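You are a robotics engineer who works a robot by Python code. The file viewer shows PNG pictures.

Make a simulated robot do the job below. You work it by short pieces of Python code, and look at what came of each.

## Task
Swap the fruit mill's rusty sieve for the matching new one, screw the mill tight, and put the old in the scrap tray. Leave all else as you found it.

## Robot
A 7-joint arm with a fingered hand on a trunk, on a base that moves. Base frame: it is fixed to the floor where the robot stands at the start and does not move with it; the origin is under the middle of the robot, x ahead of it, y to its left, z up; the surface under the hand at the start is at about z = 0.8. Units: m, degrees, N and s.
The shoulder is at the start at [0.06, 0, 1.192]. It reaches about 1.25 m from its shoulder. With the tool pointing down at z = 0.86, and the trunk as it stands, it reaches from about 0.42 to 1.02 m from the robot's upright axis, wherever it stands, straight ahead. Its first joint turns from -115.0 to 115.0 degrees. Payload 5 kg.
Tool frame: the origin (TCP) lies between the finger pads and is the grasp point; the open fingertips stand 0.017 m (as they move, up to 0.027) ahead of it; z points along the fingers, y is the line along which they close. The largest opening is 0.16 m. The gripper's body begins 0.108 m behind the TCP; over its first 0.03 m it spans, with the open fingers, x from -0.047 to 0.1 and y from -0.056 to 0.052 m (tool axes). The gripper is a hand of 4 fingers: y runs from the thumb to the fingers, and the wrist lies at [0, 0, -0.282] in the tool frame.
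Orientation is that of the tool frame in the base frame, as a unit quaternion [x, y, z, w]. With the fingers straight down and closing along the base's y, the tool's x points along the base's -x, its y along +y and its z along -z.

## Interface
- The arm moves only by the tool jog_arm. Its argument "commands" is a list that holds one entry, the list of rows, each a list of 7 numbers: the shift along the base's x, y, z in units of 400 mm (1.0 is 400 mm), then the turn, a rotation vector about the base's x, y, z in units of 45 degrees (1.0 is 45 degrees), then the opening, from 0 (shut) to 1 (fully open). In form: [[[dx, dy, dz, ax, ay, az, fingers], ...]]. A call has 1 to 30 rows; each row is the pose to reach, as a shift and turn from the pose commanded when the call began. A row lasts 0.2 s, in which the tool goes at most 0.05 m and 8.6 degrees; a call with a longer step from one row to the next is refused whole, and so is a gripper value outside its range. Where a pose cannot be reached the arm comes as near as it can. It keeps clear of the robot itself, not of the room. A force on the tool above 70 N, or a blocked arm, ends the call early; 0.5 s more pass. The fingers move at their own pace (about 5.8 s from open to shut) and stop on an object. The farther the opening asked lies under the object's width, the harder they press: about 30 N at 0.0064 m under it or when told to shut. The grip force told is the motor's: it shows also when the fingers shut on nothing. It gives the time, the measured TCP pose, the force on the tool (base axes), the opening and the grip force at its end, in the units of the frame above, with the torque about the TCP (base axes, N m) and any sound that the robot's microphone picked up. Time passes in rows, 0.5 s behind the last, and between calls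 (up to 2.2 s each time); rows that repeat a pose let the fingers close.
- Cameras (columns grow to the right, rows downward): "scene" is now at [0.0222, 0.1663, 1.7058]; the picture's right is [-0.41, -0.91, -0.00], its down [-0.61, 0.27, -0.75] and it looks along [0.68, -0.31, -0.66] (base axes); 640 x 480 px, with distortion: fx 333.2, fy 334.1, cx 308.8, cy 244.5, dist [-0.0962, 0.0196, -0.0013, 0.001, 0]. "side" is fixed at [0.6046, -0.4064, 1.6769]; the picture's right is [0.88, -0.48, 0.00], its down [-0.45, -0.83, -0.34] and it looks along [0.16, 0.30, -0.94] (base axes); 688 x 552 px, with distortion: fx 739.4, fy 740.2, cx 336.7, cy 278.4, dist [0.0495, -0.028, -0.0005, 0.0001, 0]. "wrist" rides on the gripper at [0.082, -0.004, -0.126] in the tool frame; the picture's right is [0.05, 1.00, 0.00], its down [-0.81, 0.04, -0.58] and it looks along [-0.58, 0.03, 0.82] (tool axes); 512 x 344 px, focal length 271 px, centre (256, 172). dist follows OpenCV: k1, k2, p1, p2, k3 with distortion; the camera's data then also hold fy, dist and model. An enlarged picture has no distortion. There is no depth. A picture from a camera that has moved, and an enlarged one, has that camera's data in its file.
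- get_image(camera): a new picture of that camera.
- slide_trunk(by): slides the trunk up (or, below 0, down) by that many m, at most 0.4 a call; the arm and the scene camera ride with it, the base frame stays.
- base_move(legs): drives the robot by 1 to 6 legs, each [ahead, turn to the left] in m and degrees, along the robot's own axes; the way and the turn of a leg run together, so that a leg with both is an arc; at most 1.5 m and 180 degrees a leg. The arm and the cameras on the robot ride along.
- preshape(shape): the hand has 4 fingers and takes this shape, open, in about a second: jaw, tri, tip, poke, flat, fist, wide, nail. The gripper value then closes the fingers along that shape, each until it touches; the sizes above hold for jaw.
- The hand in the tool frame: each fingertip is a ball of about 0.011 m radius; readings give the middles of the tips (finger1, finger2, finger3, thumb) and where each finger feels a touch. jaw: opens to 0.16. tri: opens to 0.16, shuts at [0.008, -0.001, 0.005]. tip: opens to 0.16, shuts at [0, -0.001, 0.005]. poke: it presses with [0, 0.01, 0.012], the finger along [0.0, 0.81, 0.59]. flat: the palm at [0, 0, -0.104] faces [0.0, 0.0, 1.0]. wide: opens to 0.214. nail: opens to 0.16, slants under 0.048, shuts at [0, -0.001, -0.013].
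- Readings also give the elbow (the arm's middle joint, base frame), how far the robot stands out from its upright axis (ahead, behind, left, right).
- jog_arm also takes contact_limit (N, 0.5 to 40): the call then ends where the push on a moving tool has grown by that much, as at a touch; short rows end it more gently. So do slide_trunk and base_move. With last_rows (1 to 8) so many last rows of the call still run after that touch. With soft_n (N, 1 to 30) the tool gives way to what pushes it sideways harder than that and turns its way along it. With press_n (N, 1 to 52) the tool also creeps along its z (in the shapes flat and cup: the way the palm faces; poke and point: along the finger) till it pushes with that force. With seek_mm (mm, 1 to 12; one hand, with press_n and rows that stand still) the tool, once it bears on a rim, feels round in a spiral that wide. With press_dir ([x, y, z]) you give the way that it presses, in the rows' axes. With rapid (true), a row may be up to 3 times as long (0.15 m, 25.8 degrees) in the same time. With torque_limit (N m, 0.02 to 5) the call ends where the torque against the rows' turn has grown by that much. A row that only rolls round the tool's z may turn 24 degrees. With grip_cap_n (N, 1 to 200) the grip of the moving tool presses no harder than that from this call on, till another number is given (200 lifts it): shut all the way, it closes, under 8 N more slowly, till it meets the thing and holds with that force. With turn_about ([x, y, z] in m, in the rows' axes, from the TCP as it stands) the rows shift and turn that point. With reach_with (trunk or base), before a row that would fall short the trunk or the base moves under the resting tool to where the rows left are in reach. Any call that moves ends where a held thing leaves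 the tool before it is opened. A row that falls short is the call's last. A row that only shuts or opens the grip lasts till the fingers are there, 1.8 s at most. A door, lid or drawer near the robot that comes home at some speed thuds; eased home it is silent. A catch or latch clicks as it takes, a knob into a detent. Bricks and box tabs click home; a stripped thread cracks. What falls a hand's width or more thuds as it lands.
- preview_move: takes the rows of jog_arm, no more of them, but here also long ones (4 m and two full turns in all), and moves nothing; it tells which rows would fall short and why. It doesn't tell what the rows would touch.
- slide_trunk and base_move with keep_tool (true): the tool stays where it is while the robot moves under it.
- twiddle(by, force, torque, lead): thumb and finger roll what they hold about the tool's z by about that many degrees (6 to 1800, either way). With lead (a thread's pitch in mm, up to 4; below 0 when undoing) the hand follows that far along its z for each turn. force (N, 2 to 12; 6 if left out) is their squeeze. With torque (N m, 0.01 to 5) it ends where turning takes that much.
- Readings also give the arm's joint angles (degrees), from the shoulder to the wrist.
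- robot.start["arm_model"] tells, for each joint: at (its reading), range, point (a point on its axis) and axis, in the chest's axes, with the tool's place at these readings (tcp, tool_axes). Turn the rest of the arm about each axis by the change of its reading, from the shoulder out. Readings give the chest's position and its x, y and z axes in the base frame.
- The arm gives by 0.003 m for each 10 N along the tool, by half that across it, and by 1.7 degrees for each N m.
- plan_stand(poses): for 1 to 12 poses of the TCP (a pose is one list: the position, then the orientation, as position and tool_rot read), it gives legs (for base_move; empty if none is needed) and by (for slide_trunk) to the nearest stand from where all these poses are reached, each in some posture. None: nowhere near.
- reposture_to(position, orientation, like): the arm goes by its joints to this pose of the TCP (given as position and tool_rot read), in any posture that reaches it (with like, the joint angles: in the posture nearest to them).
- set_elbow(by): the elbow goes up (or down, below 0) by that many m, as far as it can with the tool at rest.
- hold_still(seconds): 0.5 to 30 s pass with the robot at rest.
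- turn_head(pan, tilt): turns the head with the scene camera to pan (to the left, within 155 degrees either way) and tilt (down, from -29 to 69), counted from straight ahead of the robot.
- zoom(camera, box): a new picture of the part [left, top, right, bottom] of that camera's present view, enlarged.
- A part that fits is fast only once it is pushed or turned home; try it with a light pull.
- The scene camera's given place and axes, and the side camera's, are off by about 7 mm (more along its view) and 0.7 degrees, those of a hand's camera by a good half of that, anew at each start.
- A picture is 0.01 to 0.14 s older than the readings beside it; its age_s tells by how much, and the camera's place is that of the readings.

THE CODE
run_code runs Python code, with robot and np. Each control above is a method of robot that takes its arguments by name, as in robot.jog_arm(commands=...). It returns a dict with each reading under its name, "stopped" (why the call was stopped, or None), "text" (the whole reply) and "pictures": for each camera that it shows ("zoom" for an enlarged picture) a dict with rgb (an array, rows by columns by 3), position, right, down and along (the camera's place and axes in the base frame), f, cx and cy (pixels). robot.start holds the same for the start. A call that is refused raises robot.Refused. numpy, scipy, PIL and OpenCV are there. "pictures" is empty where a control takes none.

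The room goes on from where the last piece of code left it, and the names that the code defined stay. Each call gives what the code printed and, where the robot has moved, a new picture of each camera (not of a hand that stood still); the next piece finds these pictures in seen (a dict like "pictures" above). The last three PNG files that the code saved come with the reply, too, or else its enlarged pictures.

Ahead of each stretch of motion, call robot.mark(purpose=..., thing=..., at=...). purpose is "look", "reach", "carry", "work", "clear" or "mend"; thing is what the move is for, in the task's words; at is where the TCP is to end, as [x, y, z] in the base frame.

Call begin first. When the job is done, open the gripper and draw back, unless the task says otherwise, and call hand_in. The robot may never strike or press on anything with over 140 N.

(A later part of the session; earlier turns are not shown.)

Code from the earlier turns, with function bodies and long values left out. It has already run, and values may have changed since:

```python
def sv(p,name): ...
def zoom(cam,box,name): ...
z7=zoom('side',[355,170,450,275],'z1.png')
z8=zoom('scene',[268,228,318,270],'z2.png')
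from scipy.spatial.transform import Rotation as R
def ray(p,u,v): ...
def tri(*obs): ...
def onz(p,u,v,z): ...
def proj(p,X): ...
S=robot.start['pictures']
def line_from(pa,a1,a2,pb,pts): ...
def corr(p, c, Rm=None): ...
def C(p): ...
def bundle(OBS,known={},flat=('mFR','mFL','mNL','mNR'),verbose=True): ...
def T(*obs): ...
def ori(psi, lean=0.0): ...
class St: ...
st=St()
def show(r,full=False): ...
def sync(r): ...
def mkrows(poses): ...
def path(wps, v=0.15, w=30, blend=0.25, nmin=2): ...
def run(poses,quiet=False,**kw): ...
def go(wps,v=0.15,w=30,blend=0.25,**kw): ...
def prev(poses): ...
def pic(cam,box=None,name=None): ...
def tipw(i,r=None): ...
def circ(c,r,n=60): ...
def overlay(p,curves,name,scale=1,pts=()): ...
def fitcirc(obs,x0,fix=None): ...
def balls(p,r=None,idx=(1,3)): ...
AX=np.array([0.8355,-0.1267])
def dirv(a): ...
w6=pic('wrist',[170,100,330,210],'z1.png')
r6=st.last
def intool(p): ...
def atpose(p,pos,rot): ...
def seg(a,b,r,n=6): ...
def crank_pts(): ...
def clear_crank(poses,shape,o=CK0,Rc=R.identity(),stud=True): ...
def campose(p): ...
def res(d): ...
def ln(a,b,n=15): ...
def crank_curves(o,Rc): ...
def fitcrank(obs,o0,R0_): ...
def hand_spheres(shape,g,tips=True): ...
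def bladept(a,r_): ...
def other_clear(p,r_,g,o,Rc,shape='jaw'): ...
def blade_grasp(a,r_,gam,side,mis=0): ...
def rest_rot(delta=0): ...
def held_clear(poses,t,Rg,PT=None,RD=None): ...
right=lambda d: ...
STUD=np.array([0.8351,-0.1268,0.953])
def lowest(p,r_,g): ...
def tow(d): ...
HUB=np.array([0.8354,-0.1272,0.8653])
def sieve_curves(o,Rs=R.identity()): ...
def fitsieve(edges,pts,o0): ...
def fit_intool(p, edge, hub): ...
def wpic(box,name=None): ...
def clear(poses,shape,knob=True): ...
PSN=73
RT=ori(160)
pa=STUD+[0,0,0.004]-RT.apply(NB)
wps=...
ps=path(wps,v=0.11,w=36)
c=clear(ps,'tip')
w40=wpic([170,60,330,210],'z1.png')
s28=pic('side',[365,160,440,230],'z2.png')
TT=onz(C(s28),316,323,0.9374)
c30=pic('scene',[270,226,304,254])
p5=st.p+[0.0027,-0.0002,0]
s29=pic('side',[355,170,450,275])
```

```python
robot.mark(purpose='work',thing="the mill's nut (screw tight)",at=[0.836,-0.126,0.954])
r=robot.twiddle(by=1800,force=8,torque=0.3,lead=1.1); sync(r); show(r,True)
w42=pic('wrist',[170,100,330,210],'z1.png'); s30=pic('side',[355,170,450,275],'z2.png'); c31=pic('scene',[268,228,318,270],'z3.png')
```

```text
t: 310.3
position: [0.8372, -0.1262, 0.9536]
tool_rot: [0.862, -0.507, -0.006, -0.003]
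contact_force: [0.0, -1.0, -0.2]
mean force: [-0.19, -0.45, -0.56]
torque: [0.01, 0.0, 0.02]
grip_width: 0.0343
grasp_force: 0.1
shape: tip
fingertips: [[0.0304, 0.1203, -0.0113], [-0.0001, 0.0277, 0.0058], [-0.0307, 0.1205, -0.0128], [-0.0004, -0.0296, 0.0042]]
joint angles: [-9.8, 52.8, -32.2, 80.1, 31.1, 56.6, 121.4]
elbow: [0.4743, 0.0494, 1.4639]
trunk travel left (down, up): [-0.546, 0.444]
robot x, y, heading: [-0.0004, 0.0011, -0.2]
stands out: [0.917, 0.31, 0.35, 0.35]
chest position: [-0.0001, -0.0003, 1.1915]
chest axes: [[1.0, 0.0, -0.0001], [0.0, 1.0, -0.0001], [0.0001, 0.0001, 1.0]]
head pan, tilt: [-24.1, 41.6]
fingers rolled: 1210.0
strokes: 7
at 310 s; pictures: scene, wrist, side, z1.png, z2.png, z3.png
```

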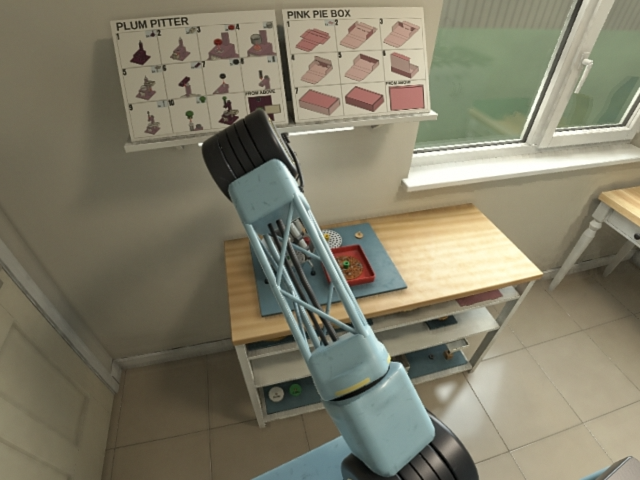

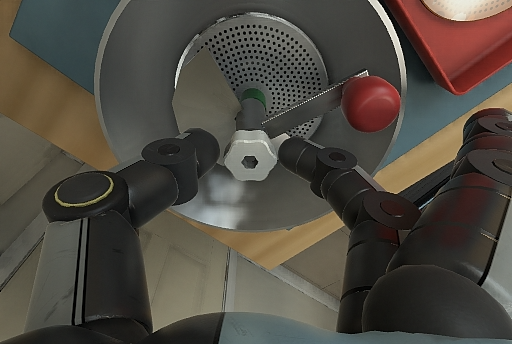

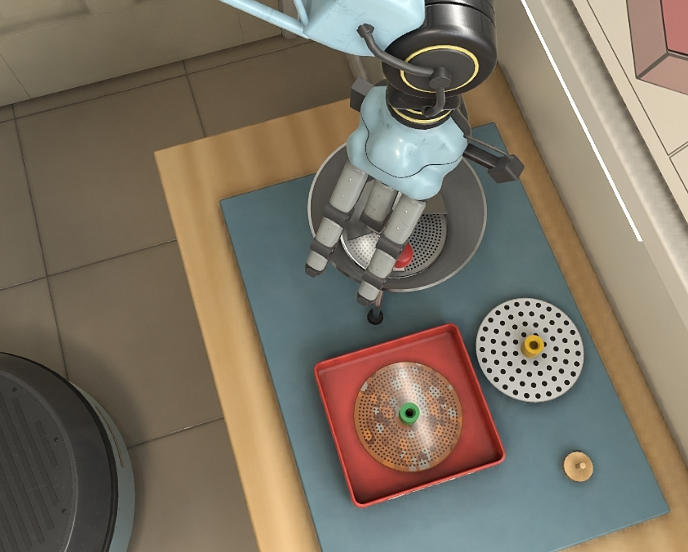

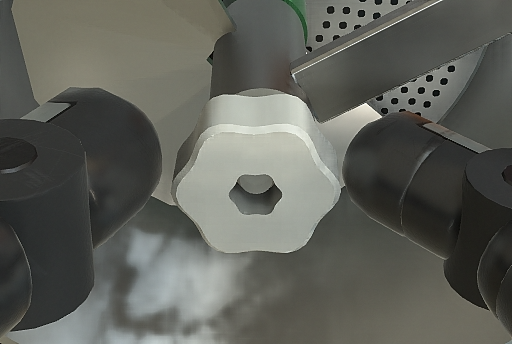

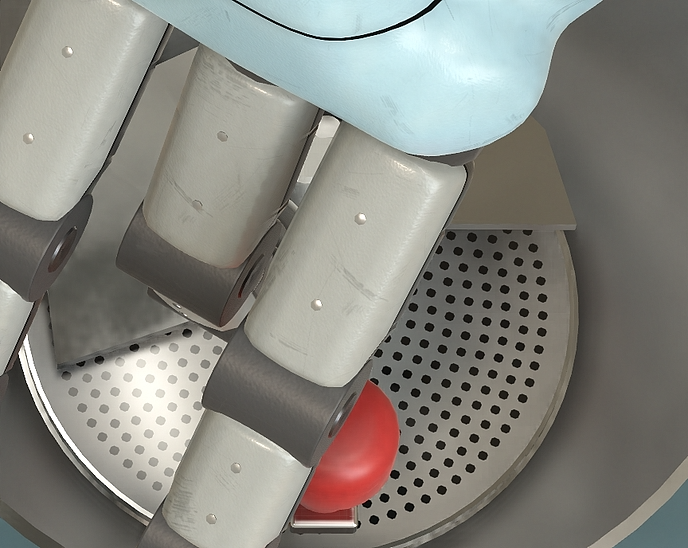

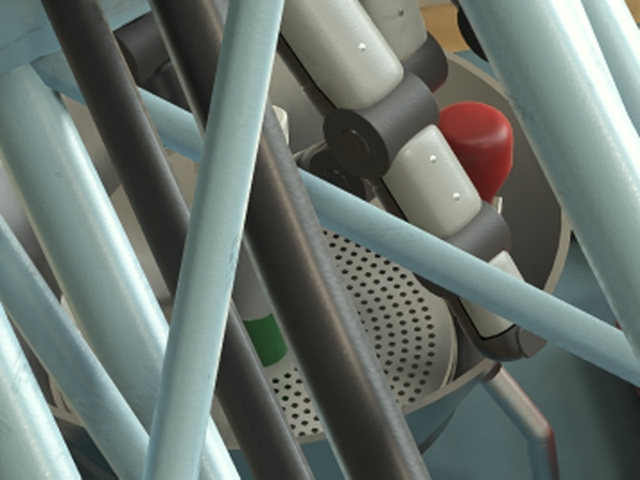

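```python
r=robot.twiddle(by=900,force=8,torque=0.3,lead=0.5); sync(r); show(r,True)
w43=pic('wrist',[170,100,330,210],'z1.png'); s31=pic('side',[355,170,450,275],'z2.png'); c32=pic('scene',[268,228,318,270],'z3.png')
```

```text
t: 366.3
position: [0.8408, -0.1114, 0.9524]
tool_rot: [0.947, -0.321, -0.021, -0.01]
contact_force: [0.0, -0.2, 0.6]
mean force: [-1.83, 2.11, 0.05]
torque: [0.02, 0.02, 0.01]
grip_width: 0.0051
grasp_force: 0.1
shape: tip
fingertips: [[0.0304, 0.1203, -0.0113], [0.0003, 0.0159, 0.0059], [-0.0307, 0.1205, -0.0128], [0.0006, -0.009, 0.0039]]
joint angles: [-6.7, 52.3, -25.8, 78.0, 25.7, 57.8, 102.3]
elbow: [0.4768, 0.0302, 1.4651]
trunk travel left (down, up): [-0.546, 0.444]
robot x, y, heading: [-0.0004, 0.0011, -0.2]
stands out: [0.94, 0.31, 0.35, 0.35]
chest position: [-0.0001, -0.0004, 1.1915]
chest axes: [[1.0, -0.0001, -0.0001], [0.0001, 1.0, 0.0], [0.0001, 0.0, 1.0]]
head pan, tilt: [-24.1, 41.6]
fingers rolled: 379.0
strokes: 7
stopped: the grip shut on nothing
at 366 s; pictures: scene, wrist, side, z1.png, z2.png, z3.png
```

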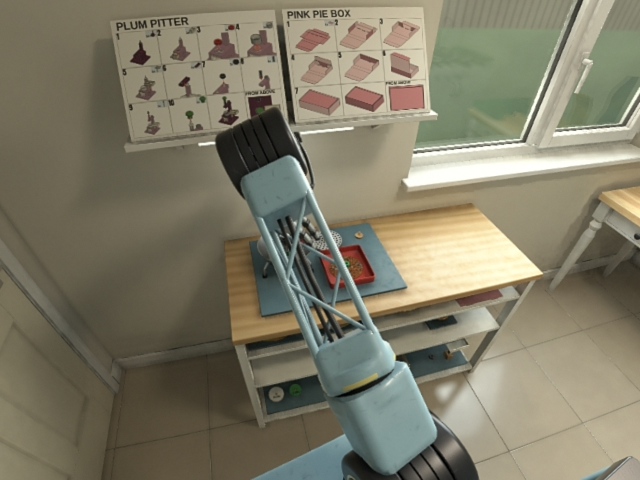

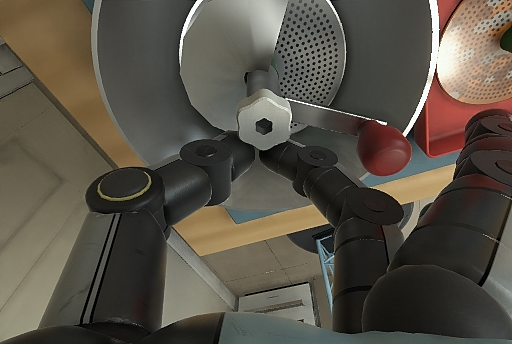

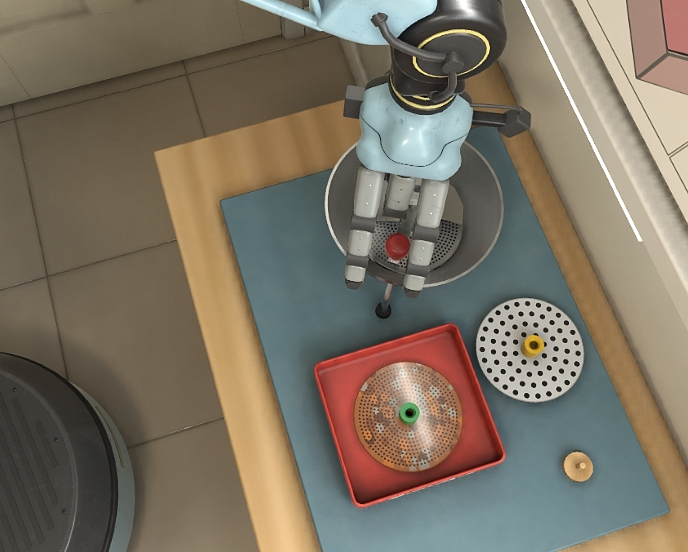

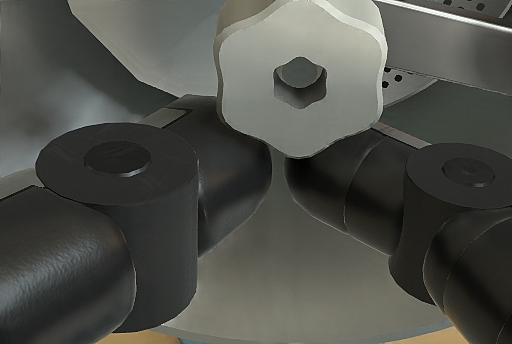

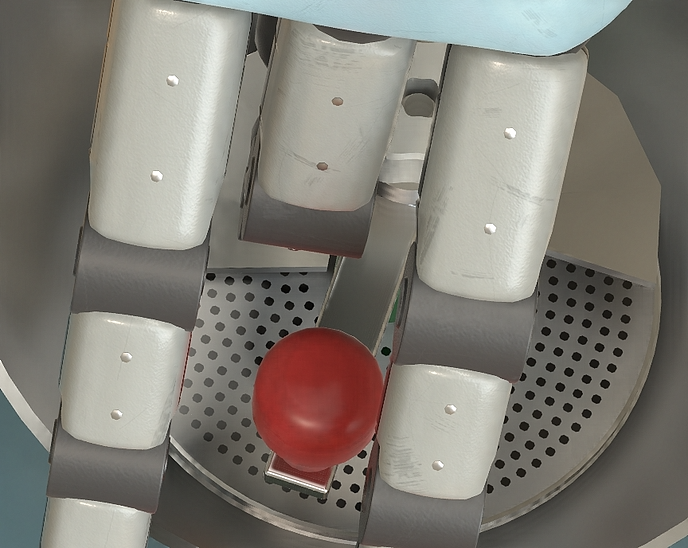

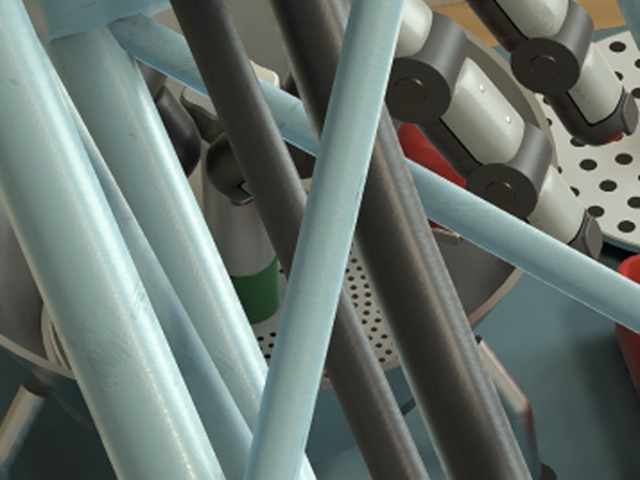

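```python
w44=wpic([215,80,315,160],'z1.png'); w45=wpic([85,0,445,242],'z2.png'); s32=pic('side',[315,115,515,330],'z3.png')
```

```text
at 366 s; pictures: z1.png, z2.png, z3.png
```

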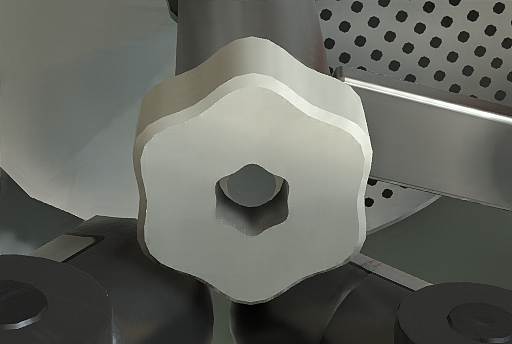

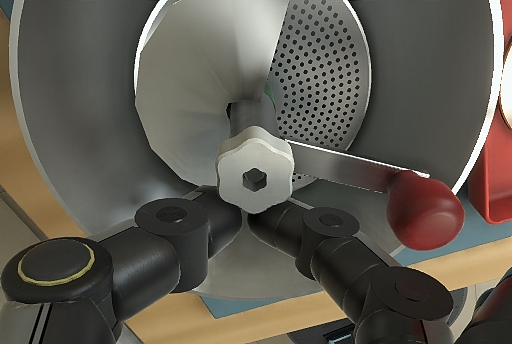

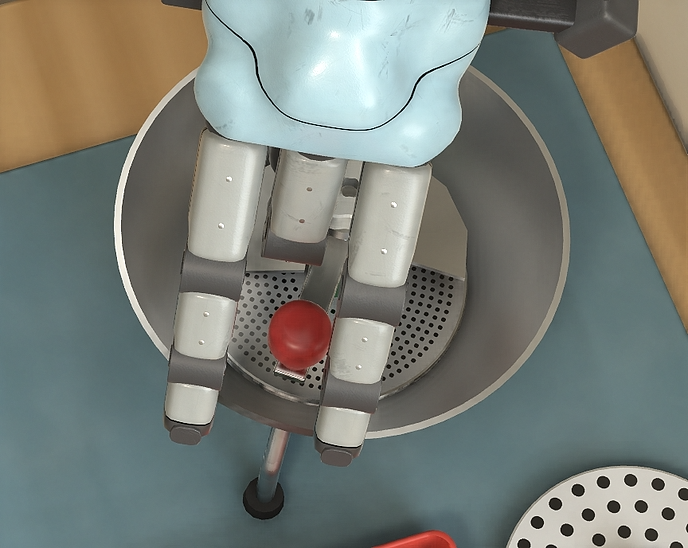

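```python
def az(d): return np.degrees(np.arctan2(d[1],d[0]))
ST2=onz(C(s31),419,104,0.953); print('stud',ST2,ST2-STUD)
rim=fitcirc([(s32,[(114,228),(571,235),(380,438),(150,105),(530,115),(520,365),(150,340)])],[0.855,-0.13,0.9203,0.1],fix=lambda v:np.r_[v[:2],0.9203,v[3]]); print(rim)
f0=onz(C(S['side']),375,317,0.817); f1=onz(C(s32),263,499,0.817); print('foot az',az(f0-STUD),az(f1-ST2))
print('crank az',az(onz(C(s31),297,481,0.9288)-ST2),az(onz(C(z7),443,508,0.9288)-STUD))
def nutinfo(p,c,stud,lobes,ztop=0.9568):
    q=C(p); c3=onz(q,*c,ztop); a=[az(onz(q,*l,ztop-0.001)-c3) for l in lobes]
    m=np.degrees(np.angle(np.mean(np.exp(6j*np.radians(a)))))/6%60
    o,d=ray(q,*stud); t=((c3-o)[:2]@d[:2])/(d[:2]@d[:2]); print('centre',c3.round(4),'lobes',round(m,1),'stud below top mm',round((ztop-(o+d*t)[2])*1000,2))
w6p=atpose(w6,np.array(r6['position']),ori(21))
nutinfo(w6p,(253.5,183),(254,173),[(258,106),(329,141),(322,214),(249,247),(181,210),(182,138)])
nutinfo(w44,(252,200),(251,184),[(255,74),(367,137),(360,250),(250,304),(143,250),(138,137)])
nutinfo(z7,(328.5,119),(327,128),[(340,56),(401,103),(385,170),(318,191),(256,141),(272,77)])
```

```text
stud [ 0.8548248  -0.13115279  0.953     ] [ 1.97248047e-02 -4.35278914e-03  1.11022302e-16]
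(array([ 0.8554, -0.13  ,  0.9203,  0.1014]), np.float64(0.0011))
foot az -130.89180397300845 -136.37838928319803
crank az -137.71151193238967 -101.09747813117517
centre [ 0.8342 -0.1279  0.9568] lobes 51.7 stud below top mm 3.46
centre [ 0.8564 -0.1292  0.9568] lobes 26.2 stud below top mm 4.03
centre [ 0.8354 -0.1265  0.9568] lobes 48.8 stud below top mm 4.22
at 366 s; pictures: none, as the robot has not moved
```

```python
AX=np.array([0.855,-0.1308]); STUD=np.r_[AX,0.953]; KNOB=(STUD+0.069*dirv(-137.7))[:2]
print(az(st.r.apply([0,1,0])))
st.g=0.005
gN=np.r_[AX,0.9565]
robot.mark(purpose='mend',thing="the mill's nut (pinch it again)",at=[float(x) for x in gN])
r=run([(st.p,st.r,0.046)],quiet=True); show(r)
wps=[(gN+[0,0,0.002],ori(-112),0.046),(gN+0.001*dirv(-4),ori(-4),0.04)]
ps=path(wps,v=0.04,w=40); c=clear(ps,'tip'); print(len(ps),c); assert c['shelf'][0]>0.012 and r['grip_width']>0.04
r=run(ps)
w46=wpic([170,100,330,210],'z1.png'); s33=pic('side',[370,165,465,270],'z2.png'); c33=pic('scene',[268,225,318,267],'z3.png')
```

```text
-127.4569574028662
{'t': 367.5, 'position': [0.842, -0.1099, 0.9533], 'tool_rot': [0.947, -0.321, -0.022, -0.009], 'contact_force': [0.5, -0.2, 0.0], 'torque': [0.0, -0.04, -0.01], 'grip_width': 0.0453, 'grasp_force': 0.0, 'fingertips': [[0.0301, 0.1239, -0.0148], [0.0, 0.0337, 0.0064], [-0.0298, 0.1246, -0.0146], [0.0001, -0.0349, 0.0035]], 'joint angles': [-6.7, 52.4, -25.8, 78.0, 25.8, 57.8, 102.3], 'elbow': [0.4768, 0.0302, 1.4651], 'stopped': None}
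20 {'shelf': (0.02, 6), 'wall': (0.07, 15), 'bowl': (0.015, 0), 'tray': (0.098, 1), 'mat': (0.123, 0), 'knob': (-0.002, 3)}
t: 371.8
position: [0.8567, -0.1314, 0.9569]
tool_rot: [0.73, 0.683, 0.0, 0.002]
contact_force: [-0.3, -0.6, 1.2]
torque: [-0.04, -0.01, 0.03]
grip_width: 0.0405
grasp_force: 0.2
shape: tip
fingertips: [[0.0305, 0.1251, -0.0156], [-0.0002, 0.03, 0.0059], [-0.0298, 0.1239, -0.0138], [-0.0002, -0.0328, 0.0042]]
joint angles: [10.1, 50.0, 1.4, 76.5, -1.6, 53.3, -4.5]
elbow: [0.4624, -0.07, 1.4789]
joints allow a turn about the tool's z of: [210.0, -200.0]
trunk travel left (down, up): [-0.546, 0.444]
robot x, y, heading: [-0.0004, 0.0011, -0.2]
stands out: [0.999, 0.31, 0.35, 0.35]
chest position: [-0.0002, -0.0005, 1.1915]
chest axes: [[1.0, 0.0, -0.0001], [0.0, 1.0, 0.0001], [0.0001, -0.0001, 1.0]]
head pan, tilt: [-24.1, 41.6]
at 372 s; pictures: scene, wrist, side, z1.png, z2.png, z3.png
```

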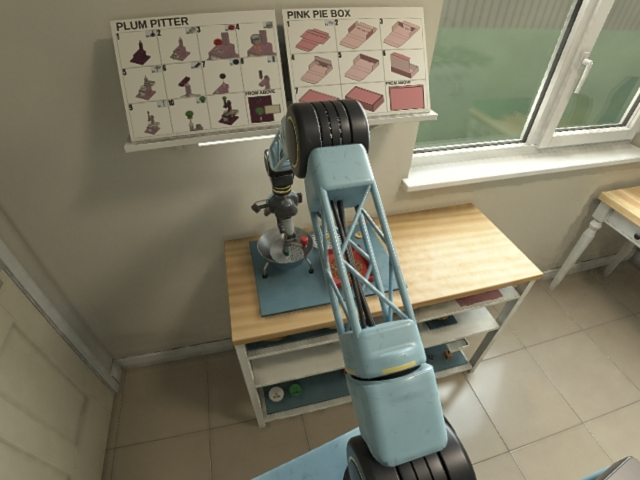

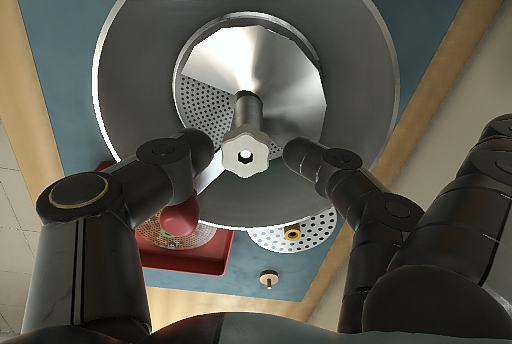

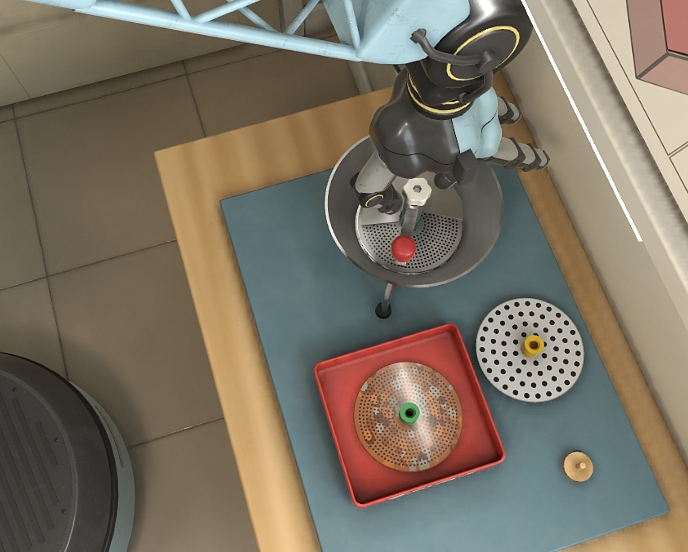

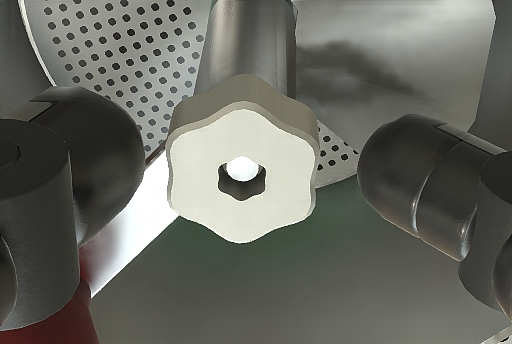

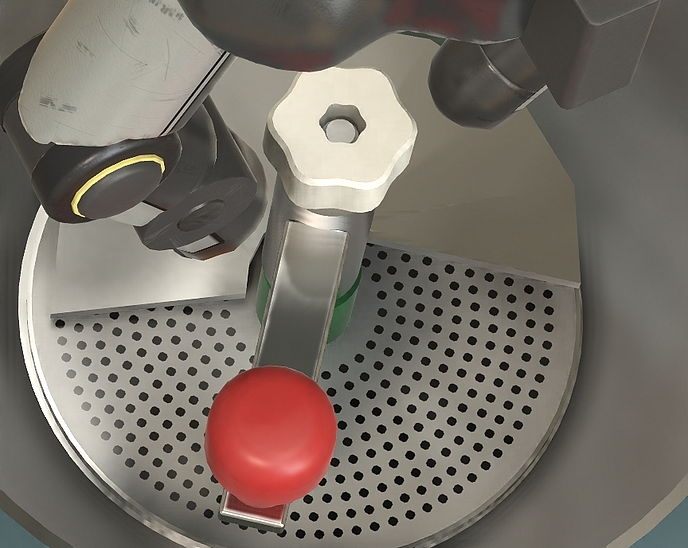

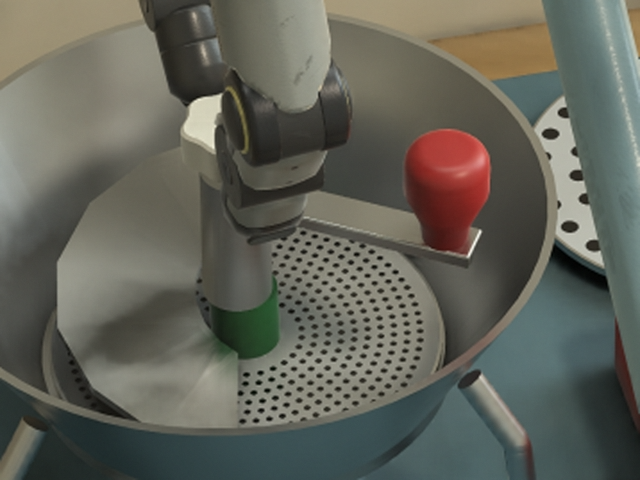

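```python
nutinfo(w46,(242,178),(242,168),[(243,102),(316,137),(312,210),(238,243),(170,205),(168,135)])
nutinfo(s33,(342,124),(341,131),[(305,68),(378,69),(418,125),(381,183),(308,182),(267,125)])
p6=st.p-0.0023*dirv(-4)+0.0004*dirv(86)
robot.mark(purpose='work',thing="the mill's nut (screw tight)",at=[float(x) for x in p6-[0,0,0.004]])
r=run([(p6,st.r,0.033),(p6,st.r,0),(p6,st.r,0)],grip_cap_n=28)
assert r['grip_width']>0.018
r=go([(p6-[0,0,0.005],st.r,0)],v=0.012)
w47=wpic([170,100,330,210],'z1.png'); s34=pic('side',[370,165,465,270],'z2.png')
```

```text
centre [ 0.8528 -0.1308  0.9568] lobes 27.4 stud below top mm 3.47
centre [ 0.8545 -0.1315  0.9568] lobes 30.7 stud below top mm 3.2
t: 373.5
position: [0.8551, -0.1289, 0.9583]
tool_rot: [0.731, 0.683, 0.001, 0.004]
contact_force: [1.5, 1.8, 0.3]
mean force: [1.44, 0.72, 0.09]
torque: [0.0, -0.08, 0.02]
grip_width: 0.029
grasp_force: 27.8
shape: tip
fingertips: [[0.03, 0.1072, -0.0009], [-0.0003, 0.0228, 0.0048], [-0.0306, 0.1052, -0.0014], [0.0004, -0.0231, 0.0028]]
touch: [-, [-0.0011, 0.016, 0.0054], -, [-0.0016, -0.0155, 0.0023]]
joint angles: [10.1, 49.7, 1.4, 77.2, -1.5, 52.8, -4.3]
elbow: [0.4609, -0.0711, 1.48]
joints allow a turn about the tool's z of: [210.0, -200.0]
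trunk travel left (down, up): [-0.546, 0.444]
robot x, y, heading: [-0.0004, 0.0011, -0.2]
stands out: [0.979, 0.31, 0.35, 0.35]
chest position: [0.0, -0.0003, 1.1915]
chest axes: [[1.0, 0.0001, -0.0003], [-0.0001, 1.0, -0.0001], [0.0003, 0.0001, 1.0]]
head pan, tilt: [-24.1, 41.6]
t: 374.6
position: [0.8542, -0.1292, 0.9562]
tool_rot: [0.731, 0.682, 0.001, 0.003]
contact_force: [0.2, 2.8, 8.1]
torque: [0.0, -0.05, 0.02]
grip_width: 0.0293
grasp_force: 28.2
shape: tip
fingertips: [[0.0305, 0.0968, 0.0043], [-0.0003, 0.0228, 0.0048], [-0.0303, 0.0975, 0.004], [0.0004, -0.0231, 0.0028]]
touch: [-, [-0.0012, 0.0165, 0.0051], -, [-0.0014, -0.0153, 0.0033]]
joint angles: [10.1, 49.8, 1.4, 77.1, -1.5, 52.7, -4.3]
elbow: [0.463, -0.0695, 1.4798]
joints allow a turn about the tool's z of: [210.0, -200.0]
trunk travel left (down, up): [-0.546, 0.444]
robot x, y, heading: [-0.0004, 0.0011, -0.2]
stands out: [0.965, 0.31, 0.35, 0.35]
chest position: [-0.0007, -0.0001, 1.1916]
chest axes: [[1.0, 0.0001, 0.0004], [-0.0001, 1.0, -0.0003], [-0.0004, 0.0003, 1.0]]
head pan, tilt: [-24.1, 41.6]
at 375 s; pictures: scene, wrist, side, z1.png, z2.png
```

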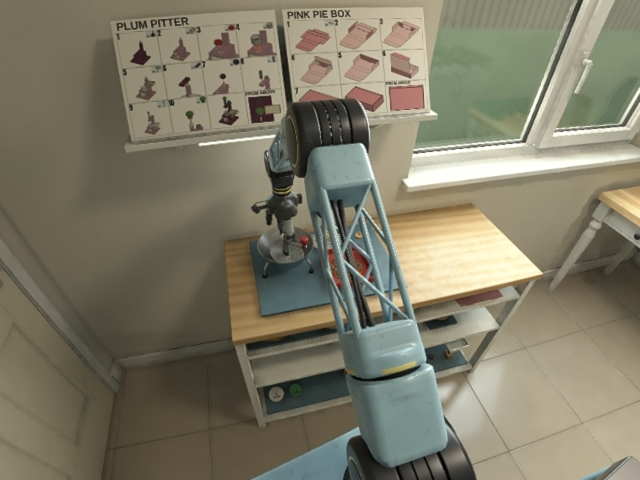

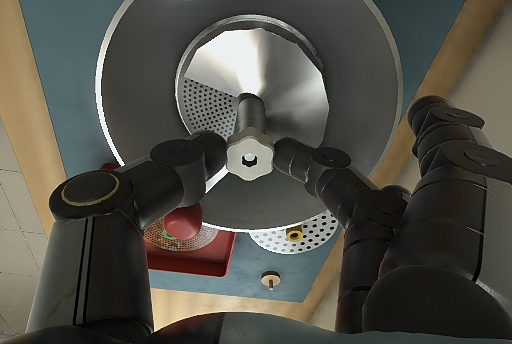

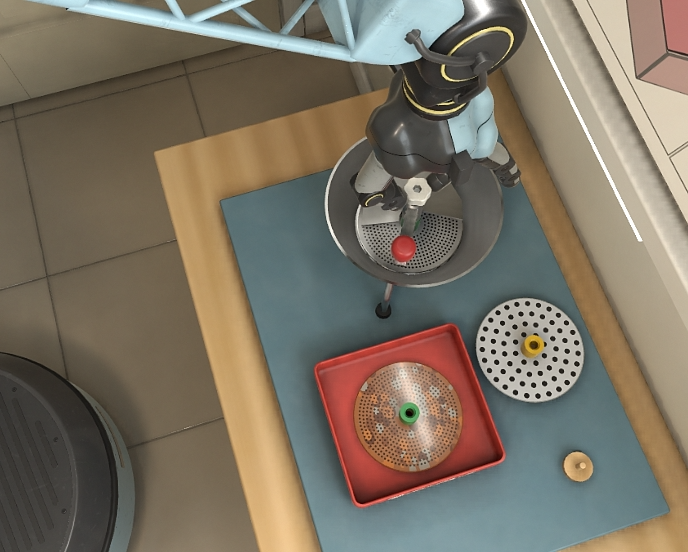

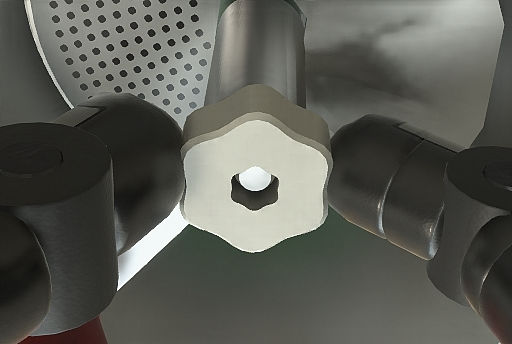

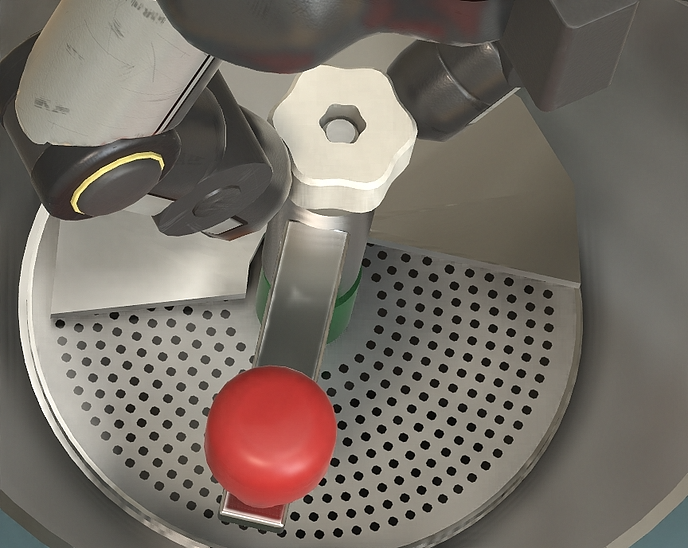

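```python
p7=st.p+[0,0.0005,-0.001]
r=go([(p7,ori(-44),0)],w=14,torque_limit=0.35)
w48=pic('wrist',[170,100,330,210],'z1.png'); s35=pic('side',[370,165,465,270],'z2.png'); print(az(R.from_quat(r['tool_rot']).apply([0,1,0])))
```

```text
t: 379.0
position: [0.8537, -0.1311, 0.9538]
tool_rot: [0.899, 0.437, 0.002, 0.001]
contact_force: [0.1, 0.6, 1.1]
torque: [-0.01, -0.08, 0.33]
grip_width: 0.0284
grasp_force: 28.0
shape: tip
fingertips: [[0.0306, 0.0949, 0.0029], [0.0004, 0.021, 0.0037], [-0.0303, 0.0975, 0.004], [0.0, -0.0213, 0.0021]]
touch: [-, [-0.001, 0.0137, 0.0046], -, [0.0023, -0.0131, 0.0028]]
joint angles: [5.5, 50.1, -6.5, 77.2, 6.3, 52.8, 24.7]
elbow: [0.4671, -0.0418, 1.477]
joints allow a turn about the tool's z of: [170.0, -230.0]
trunk travel left (down, up): [-0.546, 0.444]
robot x, y, heading: [-0.0004, 0.0011, -0.2]
stands out: [0.965, 0.31, 0.35, 0.35]
chest position: [-0.0002, -0.0002, 1.1914]
chest axes: [[1.0, 0.0001, -0.0001], [-0.0001, 1.0, -0.0001], [0.0001, 0.0001, 1.0]]
head pan, tilt: [-24.1, 41.6]
stopped in row 15: the torque grew by the amount asked; the commanded pose is now the measured one
-38.15190594313515
at 379 s; pictures: scene, wrist, side, z1.png, z2.png
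```

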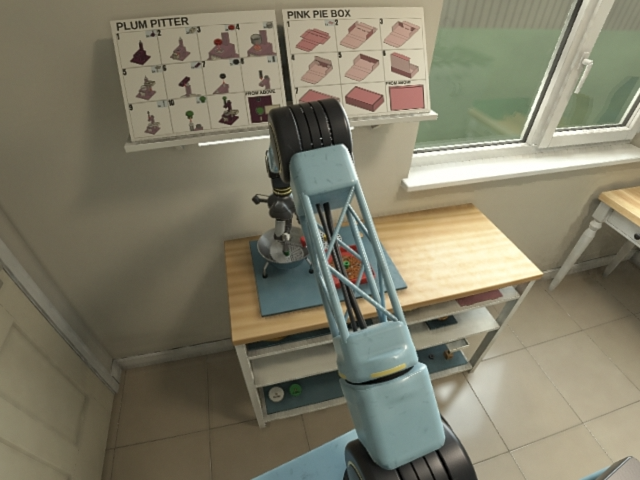

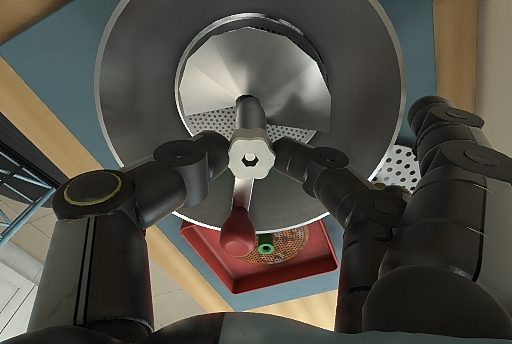

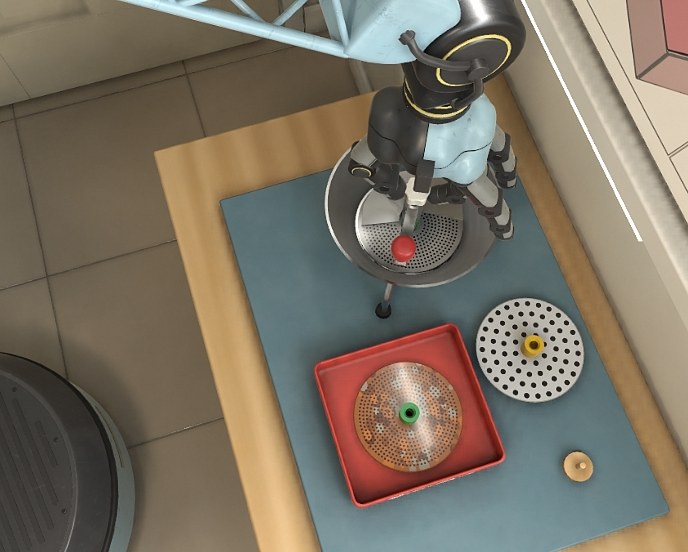

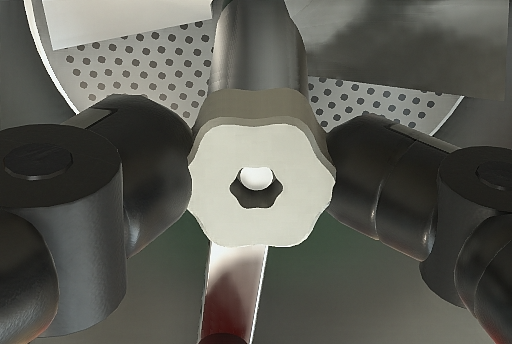

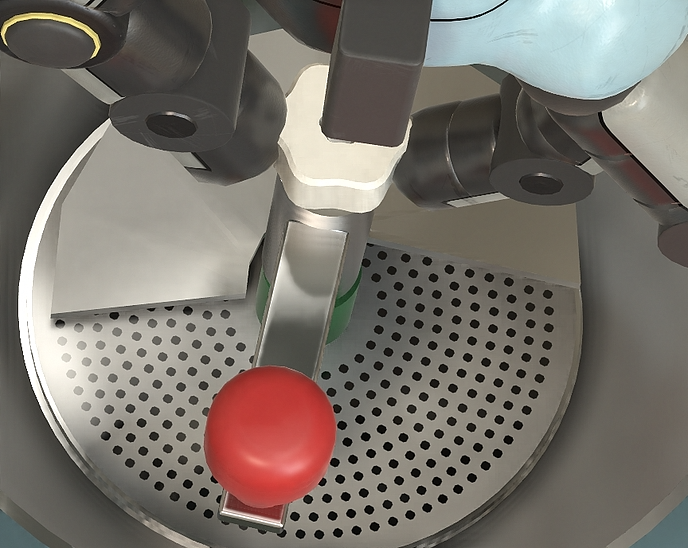

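```python
ka=az(onz(C(s35),252,518,0.9288)-STUD); print('crank az',ka); KNOB=(STUD+0.069*dirv(ka))[:2]
robot.mark(purpose='clear',thing="the mill's nut",at=[float(x) for x in st.p])
r=run([(st.p,st.r,0.048)],quiet=True); show(r); assert r['grip_width']>0.042
gO=np.array([0.8542,-0.1312,0.957])
ps=path([(gO,ori(8),0.116),(gO,ori(55),0.116)],w=26); ps=[(p,r_,0.116) for p,r_,g in ps]; c=clear(ps,'tip',False); print(len(ps),c); assert min(v[0] for v in c.values())>0.012
robot.mark(purpose='mend',thing="the mill's crank (turn it back as found)",at=[float(x) for x in gO])
r=run(ps,quiet=True); show(r)
KNOB=(STUD+0.069*dirv(-102))[:2]
end=np.array([0.60,-0.27,1.10])
ps=path([(gO+0.06*dirv(150)+[0,0,0.012],ori(55),0.116),([0.72,-0.09,1.03],ori(57),0.14),(end,ori(70),0.16)],v=0.14,blend=0.3); c=clear(ps,'tip',False); c2=clear(ps[1:],'tip'); print(c,c2['knob']); assert min(v[0] for v in c.values())>0.012 and c2['knob'][0]>0.005 and not r['stopped']
robot.mark(purpose='clear',thing="the fruit mill",at=[float(x) for x in end])
r=run(ps)
s36=pic('side',[370,165,465,270],'z1.png'); c34=pic('scene',[268,225,318,267],'z2.png'); c35=pic('scene',[240,200,420,330],'z3.png')
```

```text
crank az -132.36315908748432
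{'t': 380.7, 'position': [0.8537, -0.1311, 0.9534], 'tool_rot': [0.901, 0.434, 0.002, 0.001], 'contact_force': [0.1, 0.5, 0.4], 'torque': [-0.04, 0.01, 0.01], 'grip_width': 0.0479, 'grasp_force': 0.2, 'fingertips': [[0.0302, 0.1244, -0.0154], [-0.0003, 0.0345, 0.0065], [-0.0303, 0.1184, -0.0091], [-0.0005, -0.0367, 0.0036]], 'joint angles': [5.4, 50.1, -6.6, 77.1, 6.4, 52.9, 25.1], 'elbow': [0.4671, -0.0418, 1.477], 'stopped': None}
21 {'shelf': (0.021, 11), 'wall': (0.072, 9), 'bowl': (0.016, 0), 'tray': (0.108, 0), 'mat': (0.126, 0)}
{'t': 385.4, 'position': [0.8548, -0.1302, 0.9573], 'tool_rot': [0.304, 0.953, -0.002, 0.0], 'contact_force': [-0.6, 0.2, 0.9], 'torque': [-0.03, -0.02, -0.04], 'grip_width': 0.1163, 'grasp_force': 0.1, 'fingertips': [[0.0302, 0.1244, -0.0154], [-0.0002, 0.0679, 0.0071], [-0.0301, 0.1247, -0.0148], [-0.0001, -0.0707, 0.0035]], 'joint angles': [17.9, 50.8, 14.6, 76.5, -14.2, 54.5, -54.8], 'elbow': [0.457, -0.1195, 1.4734], 'stopped': None}
{'shelf': (0.022, 0), 'wall': (0.126, 0), 'bowl': (0.02, 0), 'tray': (0.113, 0), 'mat': (0.13, 0)} (0.023, 0)
t: 389.2
position: [0.6001, -0.2705, 1.1002]
tool_rot: [0.178, 0.984, 0.0, 0.002]
contact_force: [-0.5, -0.1, 0.4]
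torque: [-0.01, -0.03, -0.02]
grip_width: 0.1595
grasp_force: 0.0
shape: tip
fingertips: [[0.0302, 0.1244, -0.0154], [0.0002, 0.0902, 0.0056], [-0.0301, 0.1247, -0.0148], [-0.0002, -0.0915, 0.0039]]
joint angles: [42.4, 21.9, 19.4, 108.5, -9.1, 50.8, -87.9]
elbow: [0.2368, -0.1385, 1.6398]
joints allow a turn about the tool's z of: [320.0, -130.0]
trunk travel left (down, up): [-0.546, 0.444]
robot x, y, heading: [-0.0004, 0.0011, -0.2]
stands out: [0.687, 0.31, 0.35, 0.376]
chest position: [-0.0002, -0.0005, 1.1915]
chest axes: [[1.0, 0.0, 0.0], [0.0, 1.0, 0.0001], [0.0, -0.0001, 1.0]]
head pan, tilt: [-24.1, 41.6]
at 389 s; pictures: scene, wrist, side, z1.png, z2.png, z3.png
```

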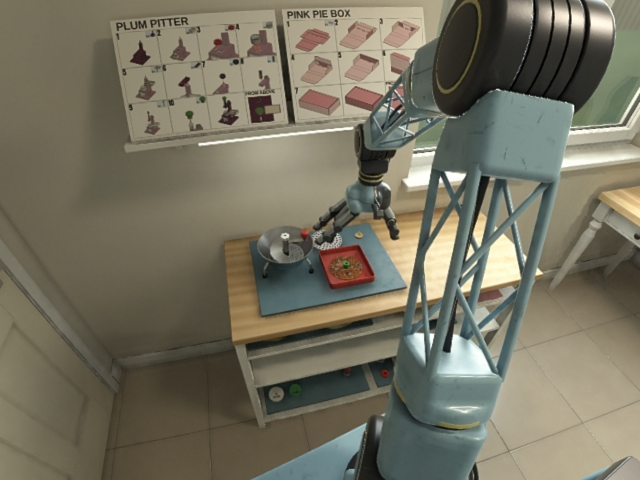

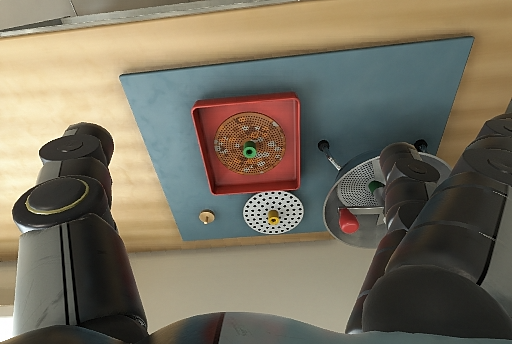

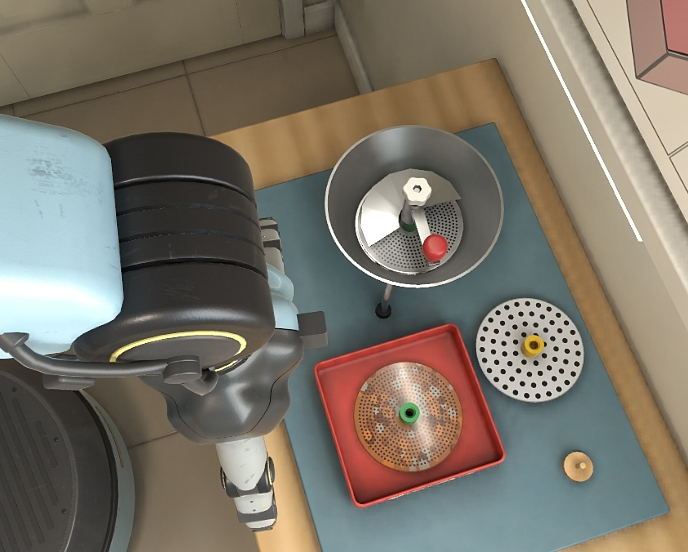

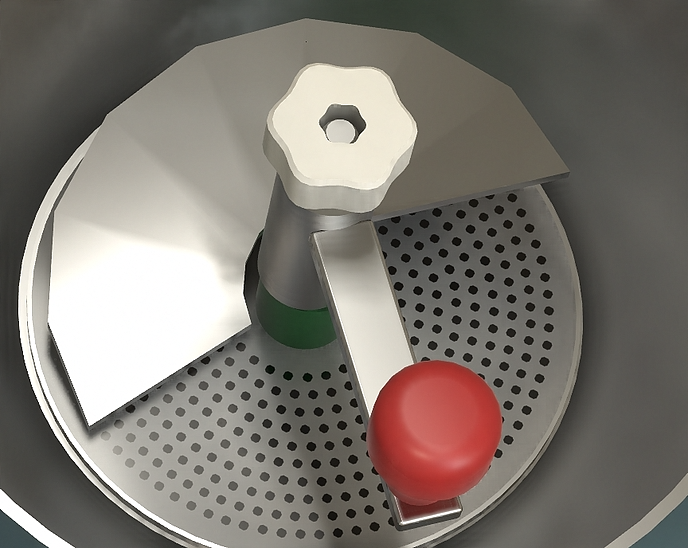

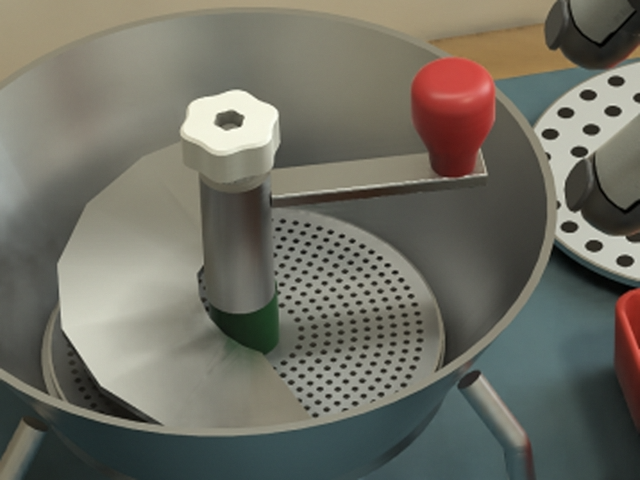

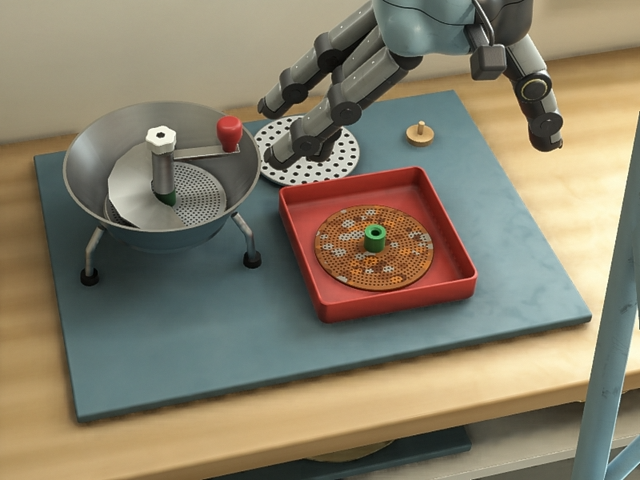

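```python
n1=T((s36,342,124),(c34,230,120)); n0=T((z7,328,118),(z8,238,132)); print('nut top now',n1,'at start',n0,'shift',np.linalg.norm(n1[0]-n0[0]).round(4))
print('crank az',az(onz(C(s36),429,515,0.9288)-n1[0]))
print('knob',T((s36,436,412),(c34,452,79)))
```

```text
nut top now (array([ 0.8544, -0.1316,  0.9565]), [0.0002, 0.0002]) at start (array([ 0.8352, -0.1265,  0.9568]), [0.0002, 0.0002]) shift 0.0199
crank az -105.31959390467233
knob (array([ 0.836 , -0.1975,  0.9635]), [0.0001, 0.0001])
at 389 s; pictures: none, as the robot has not moved
```

Request:
hand_in()

```text
Handed in.
```

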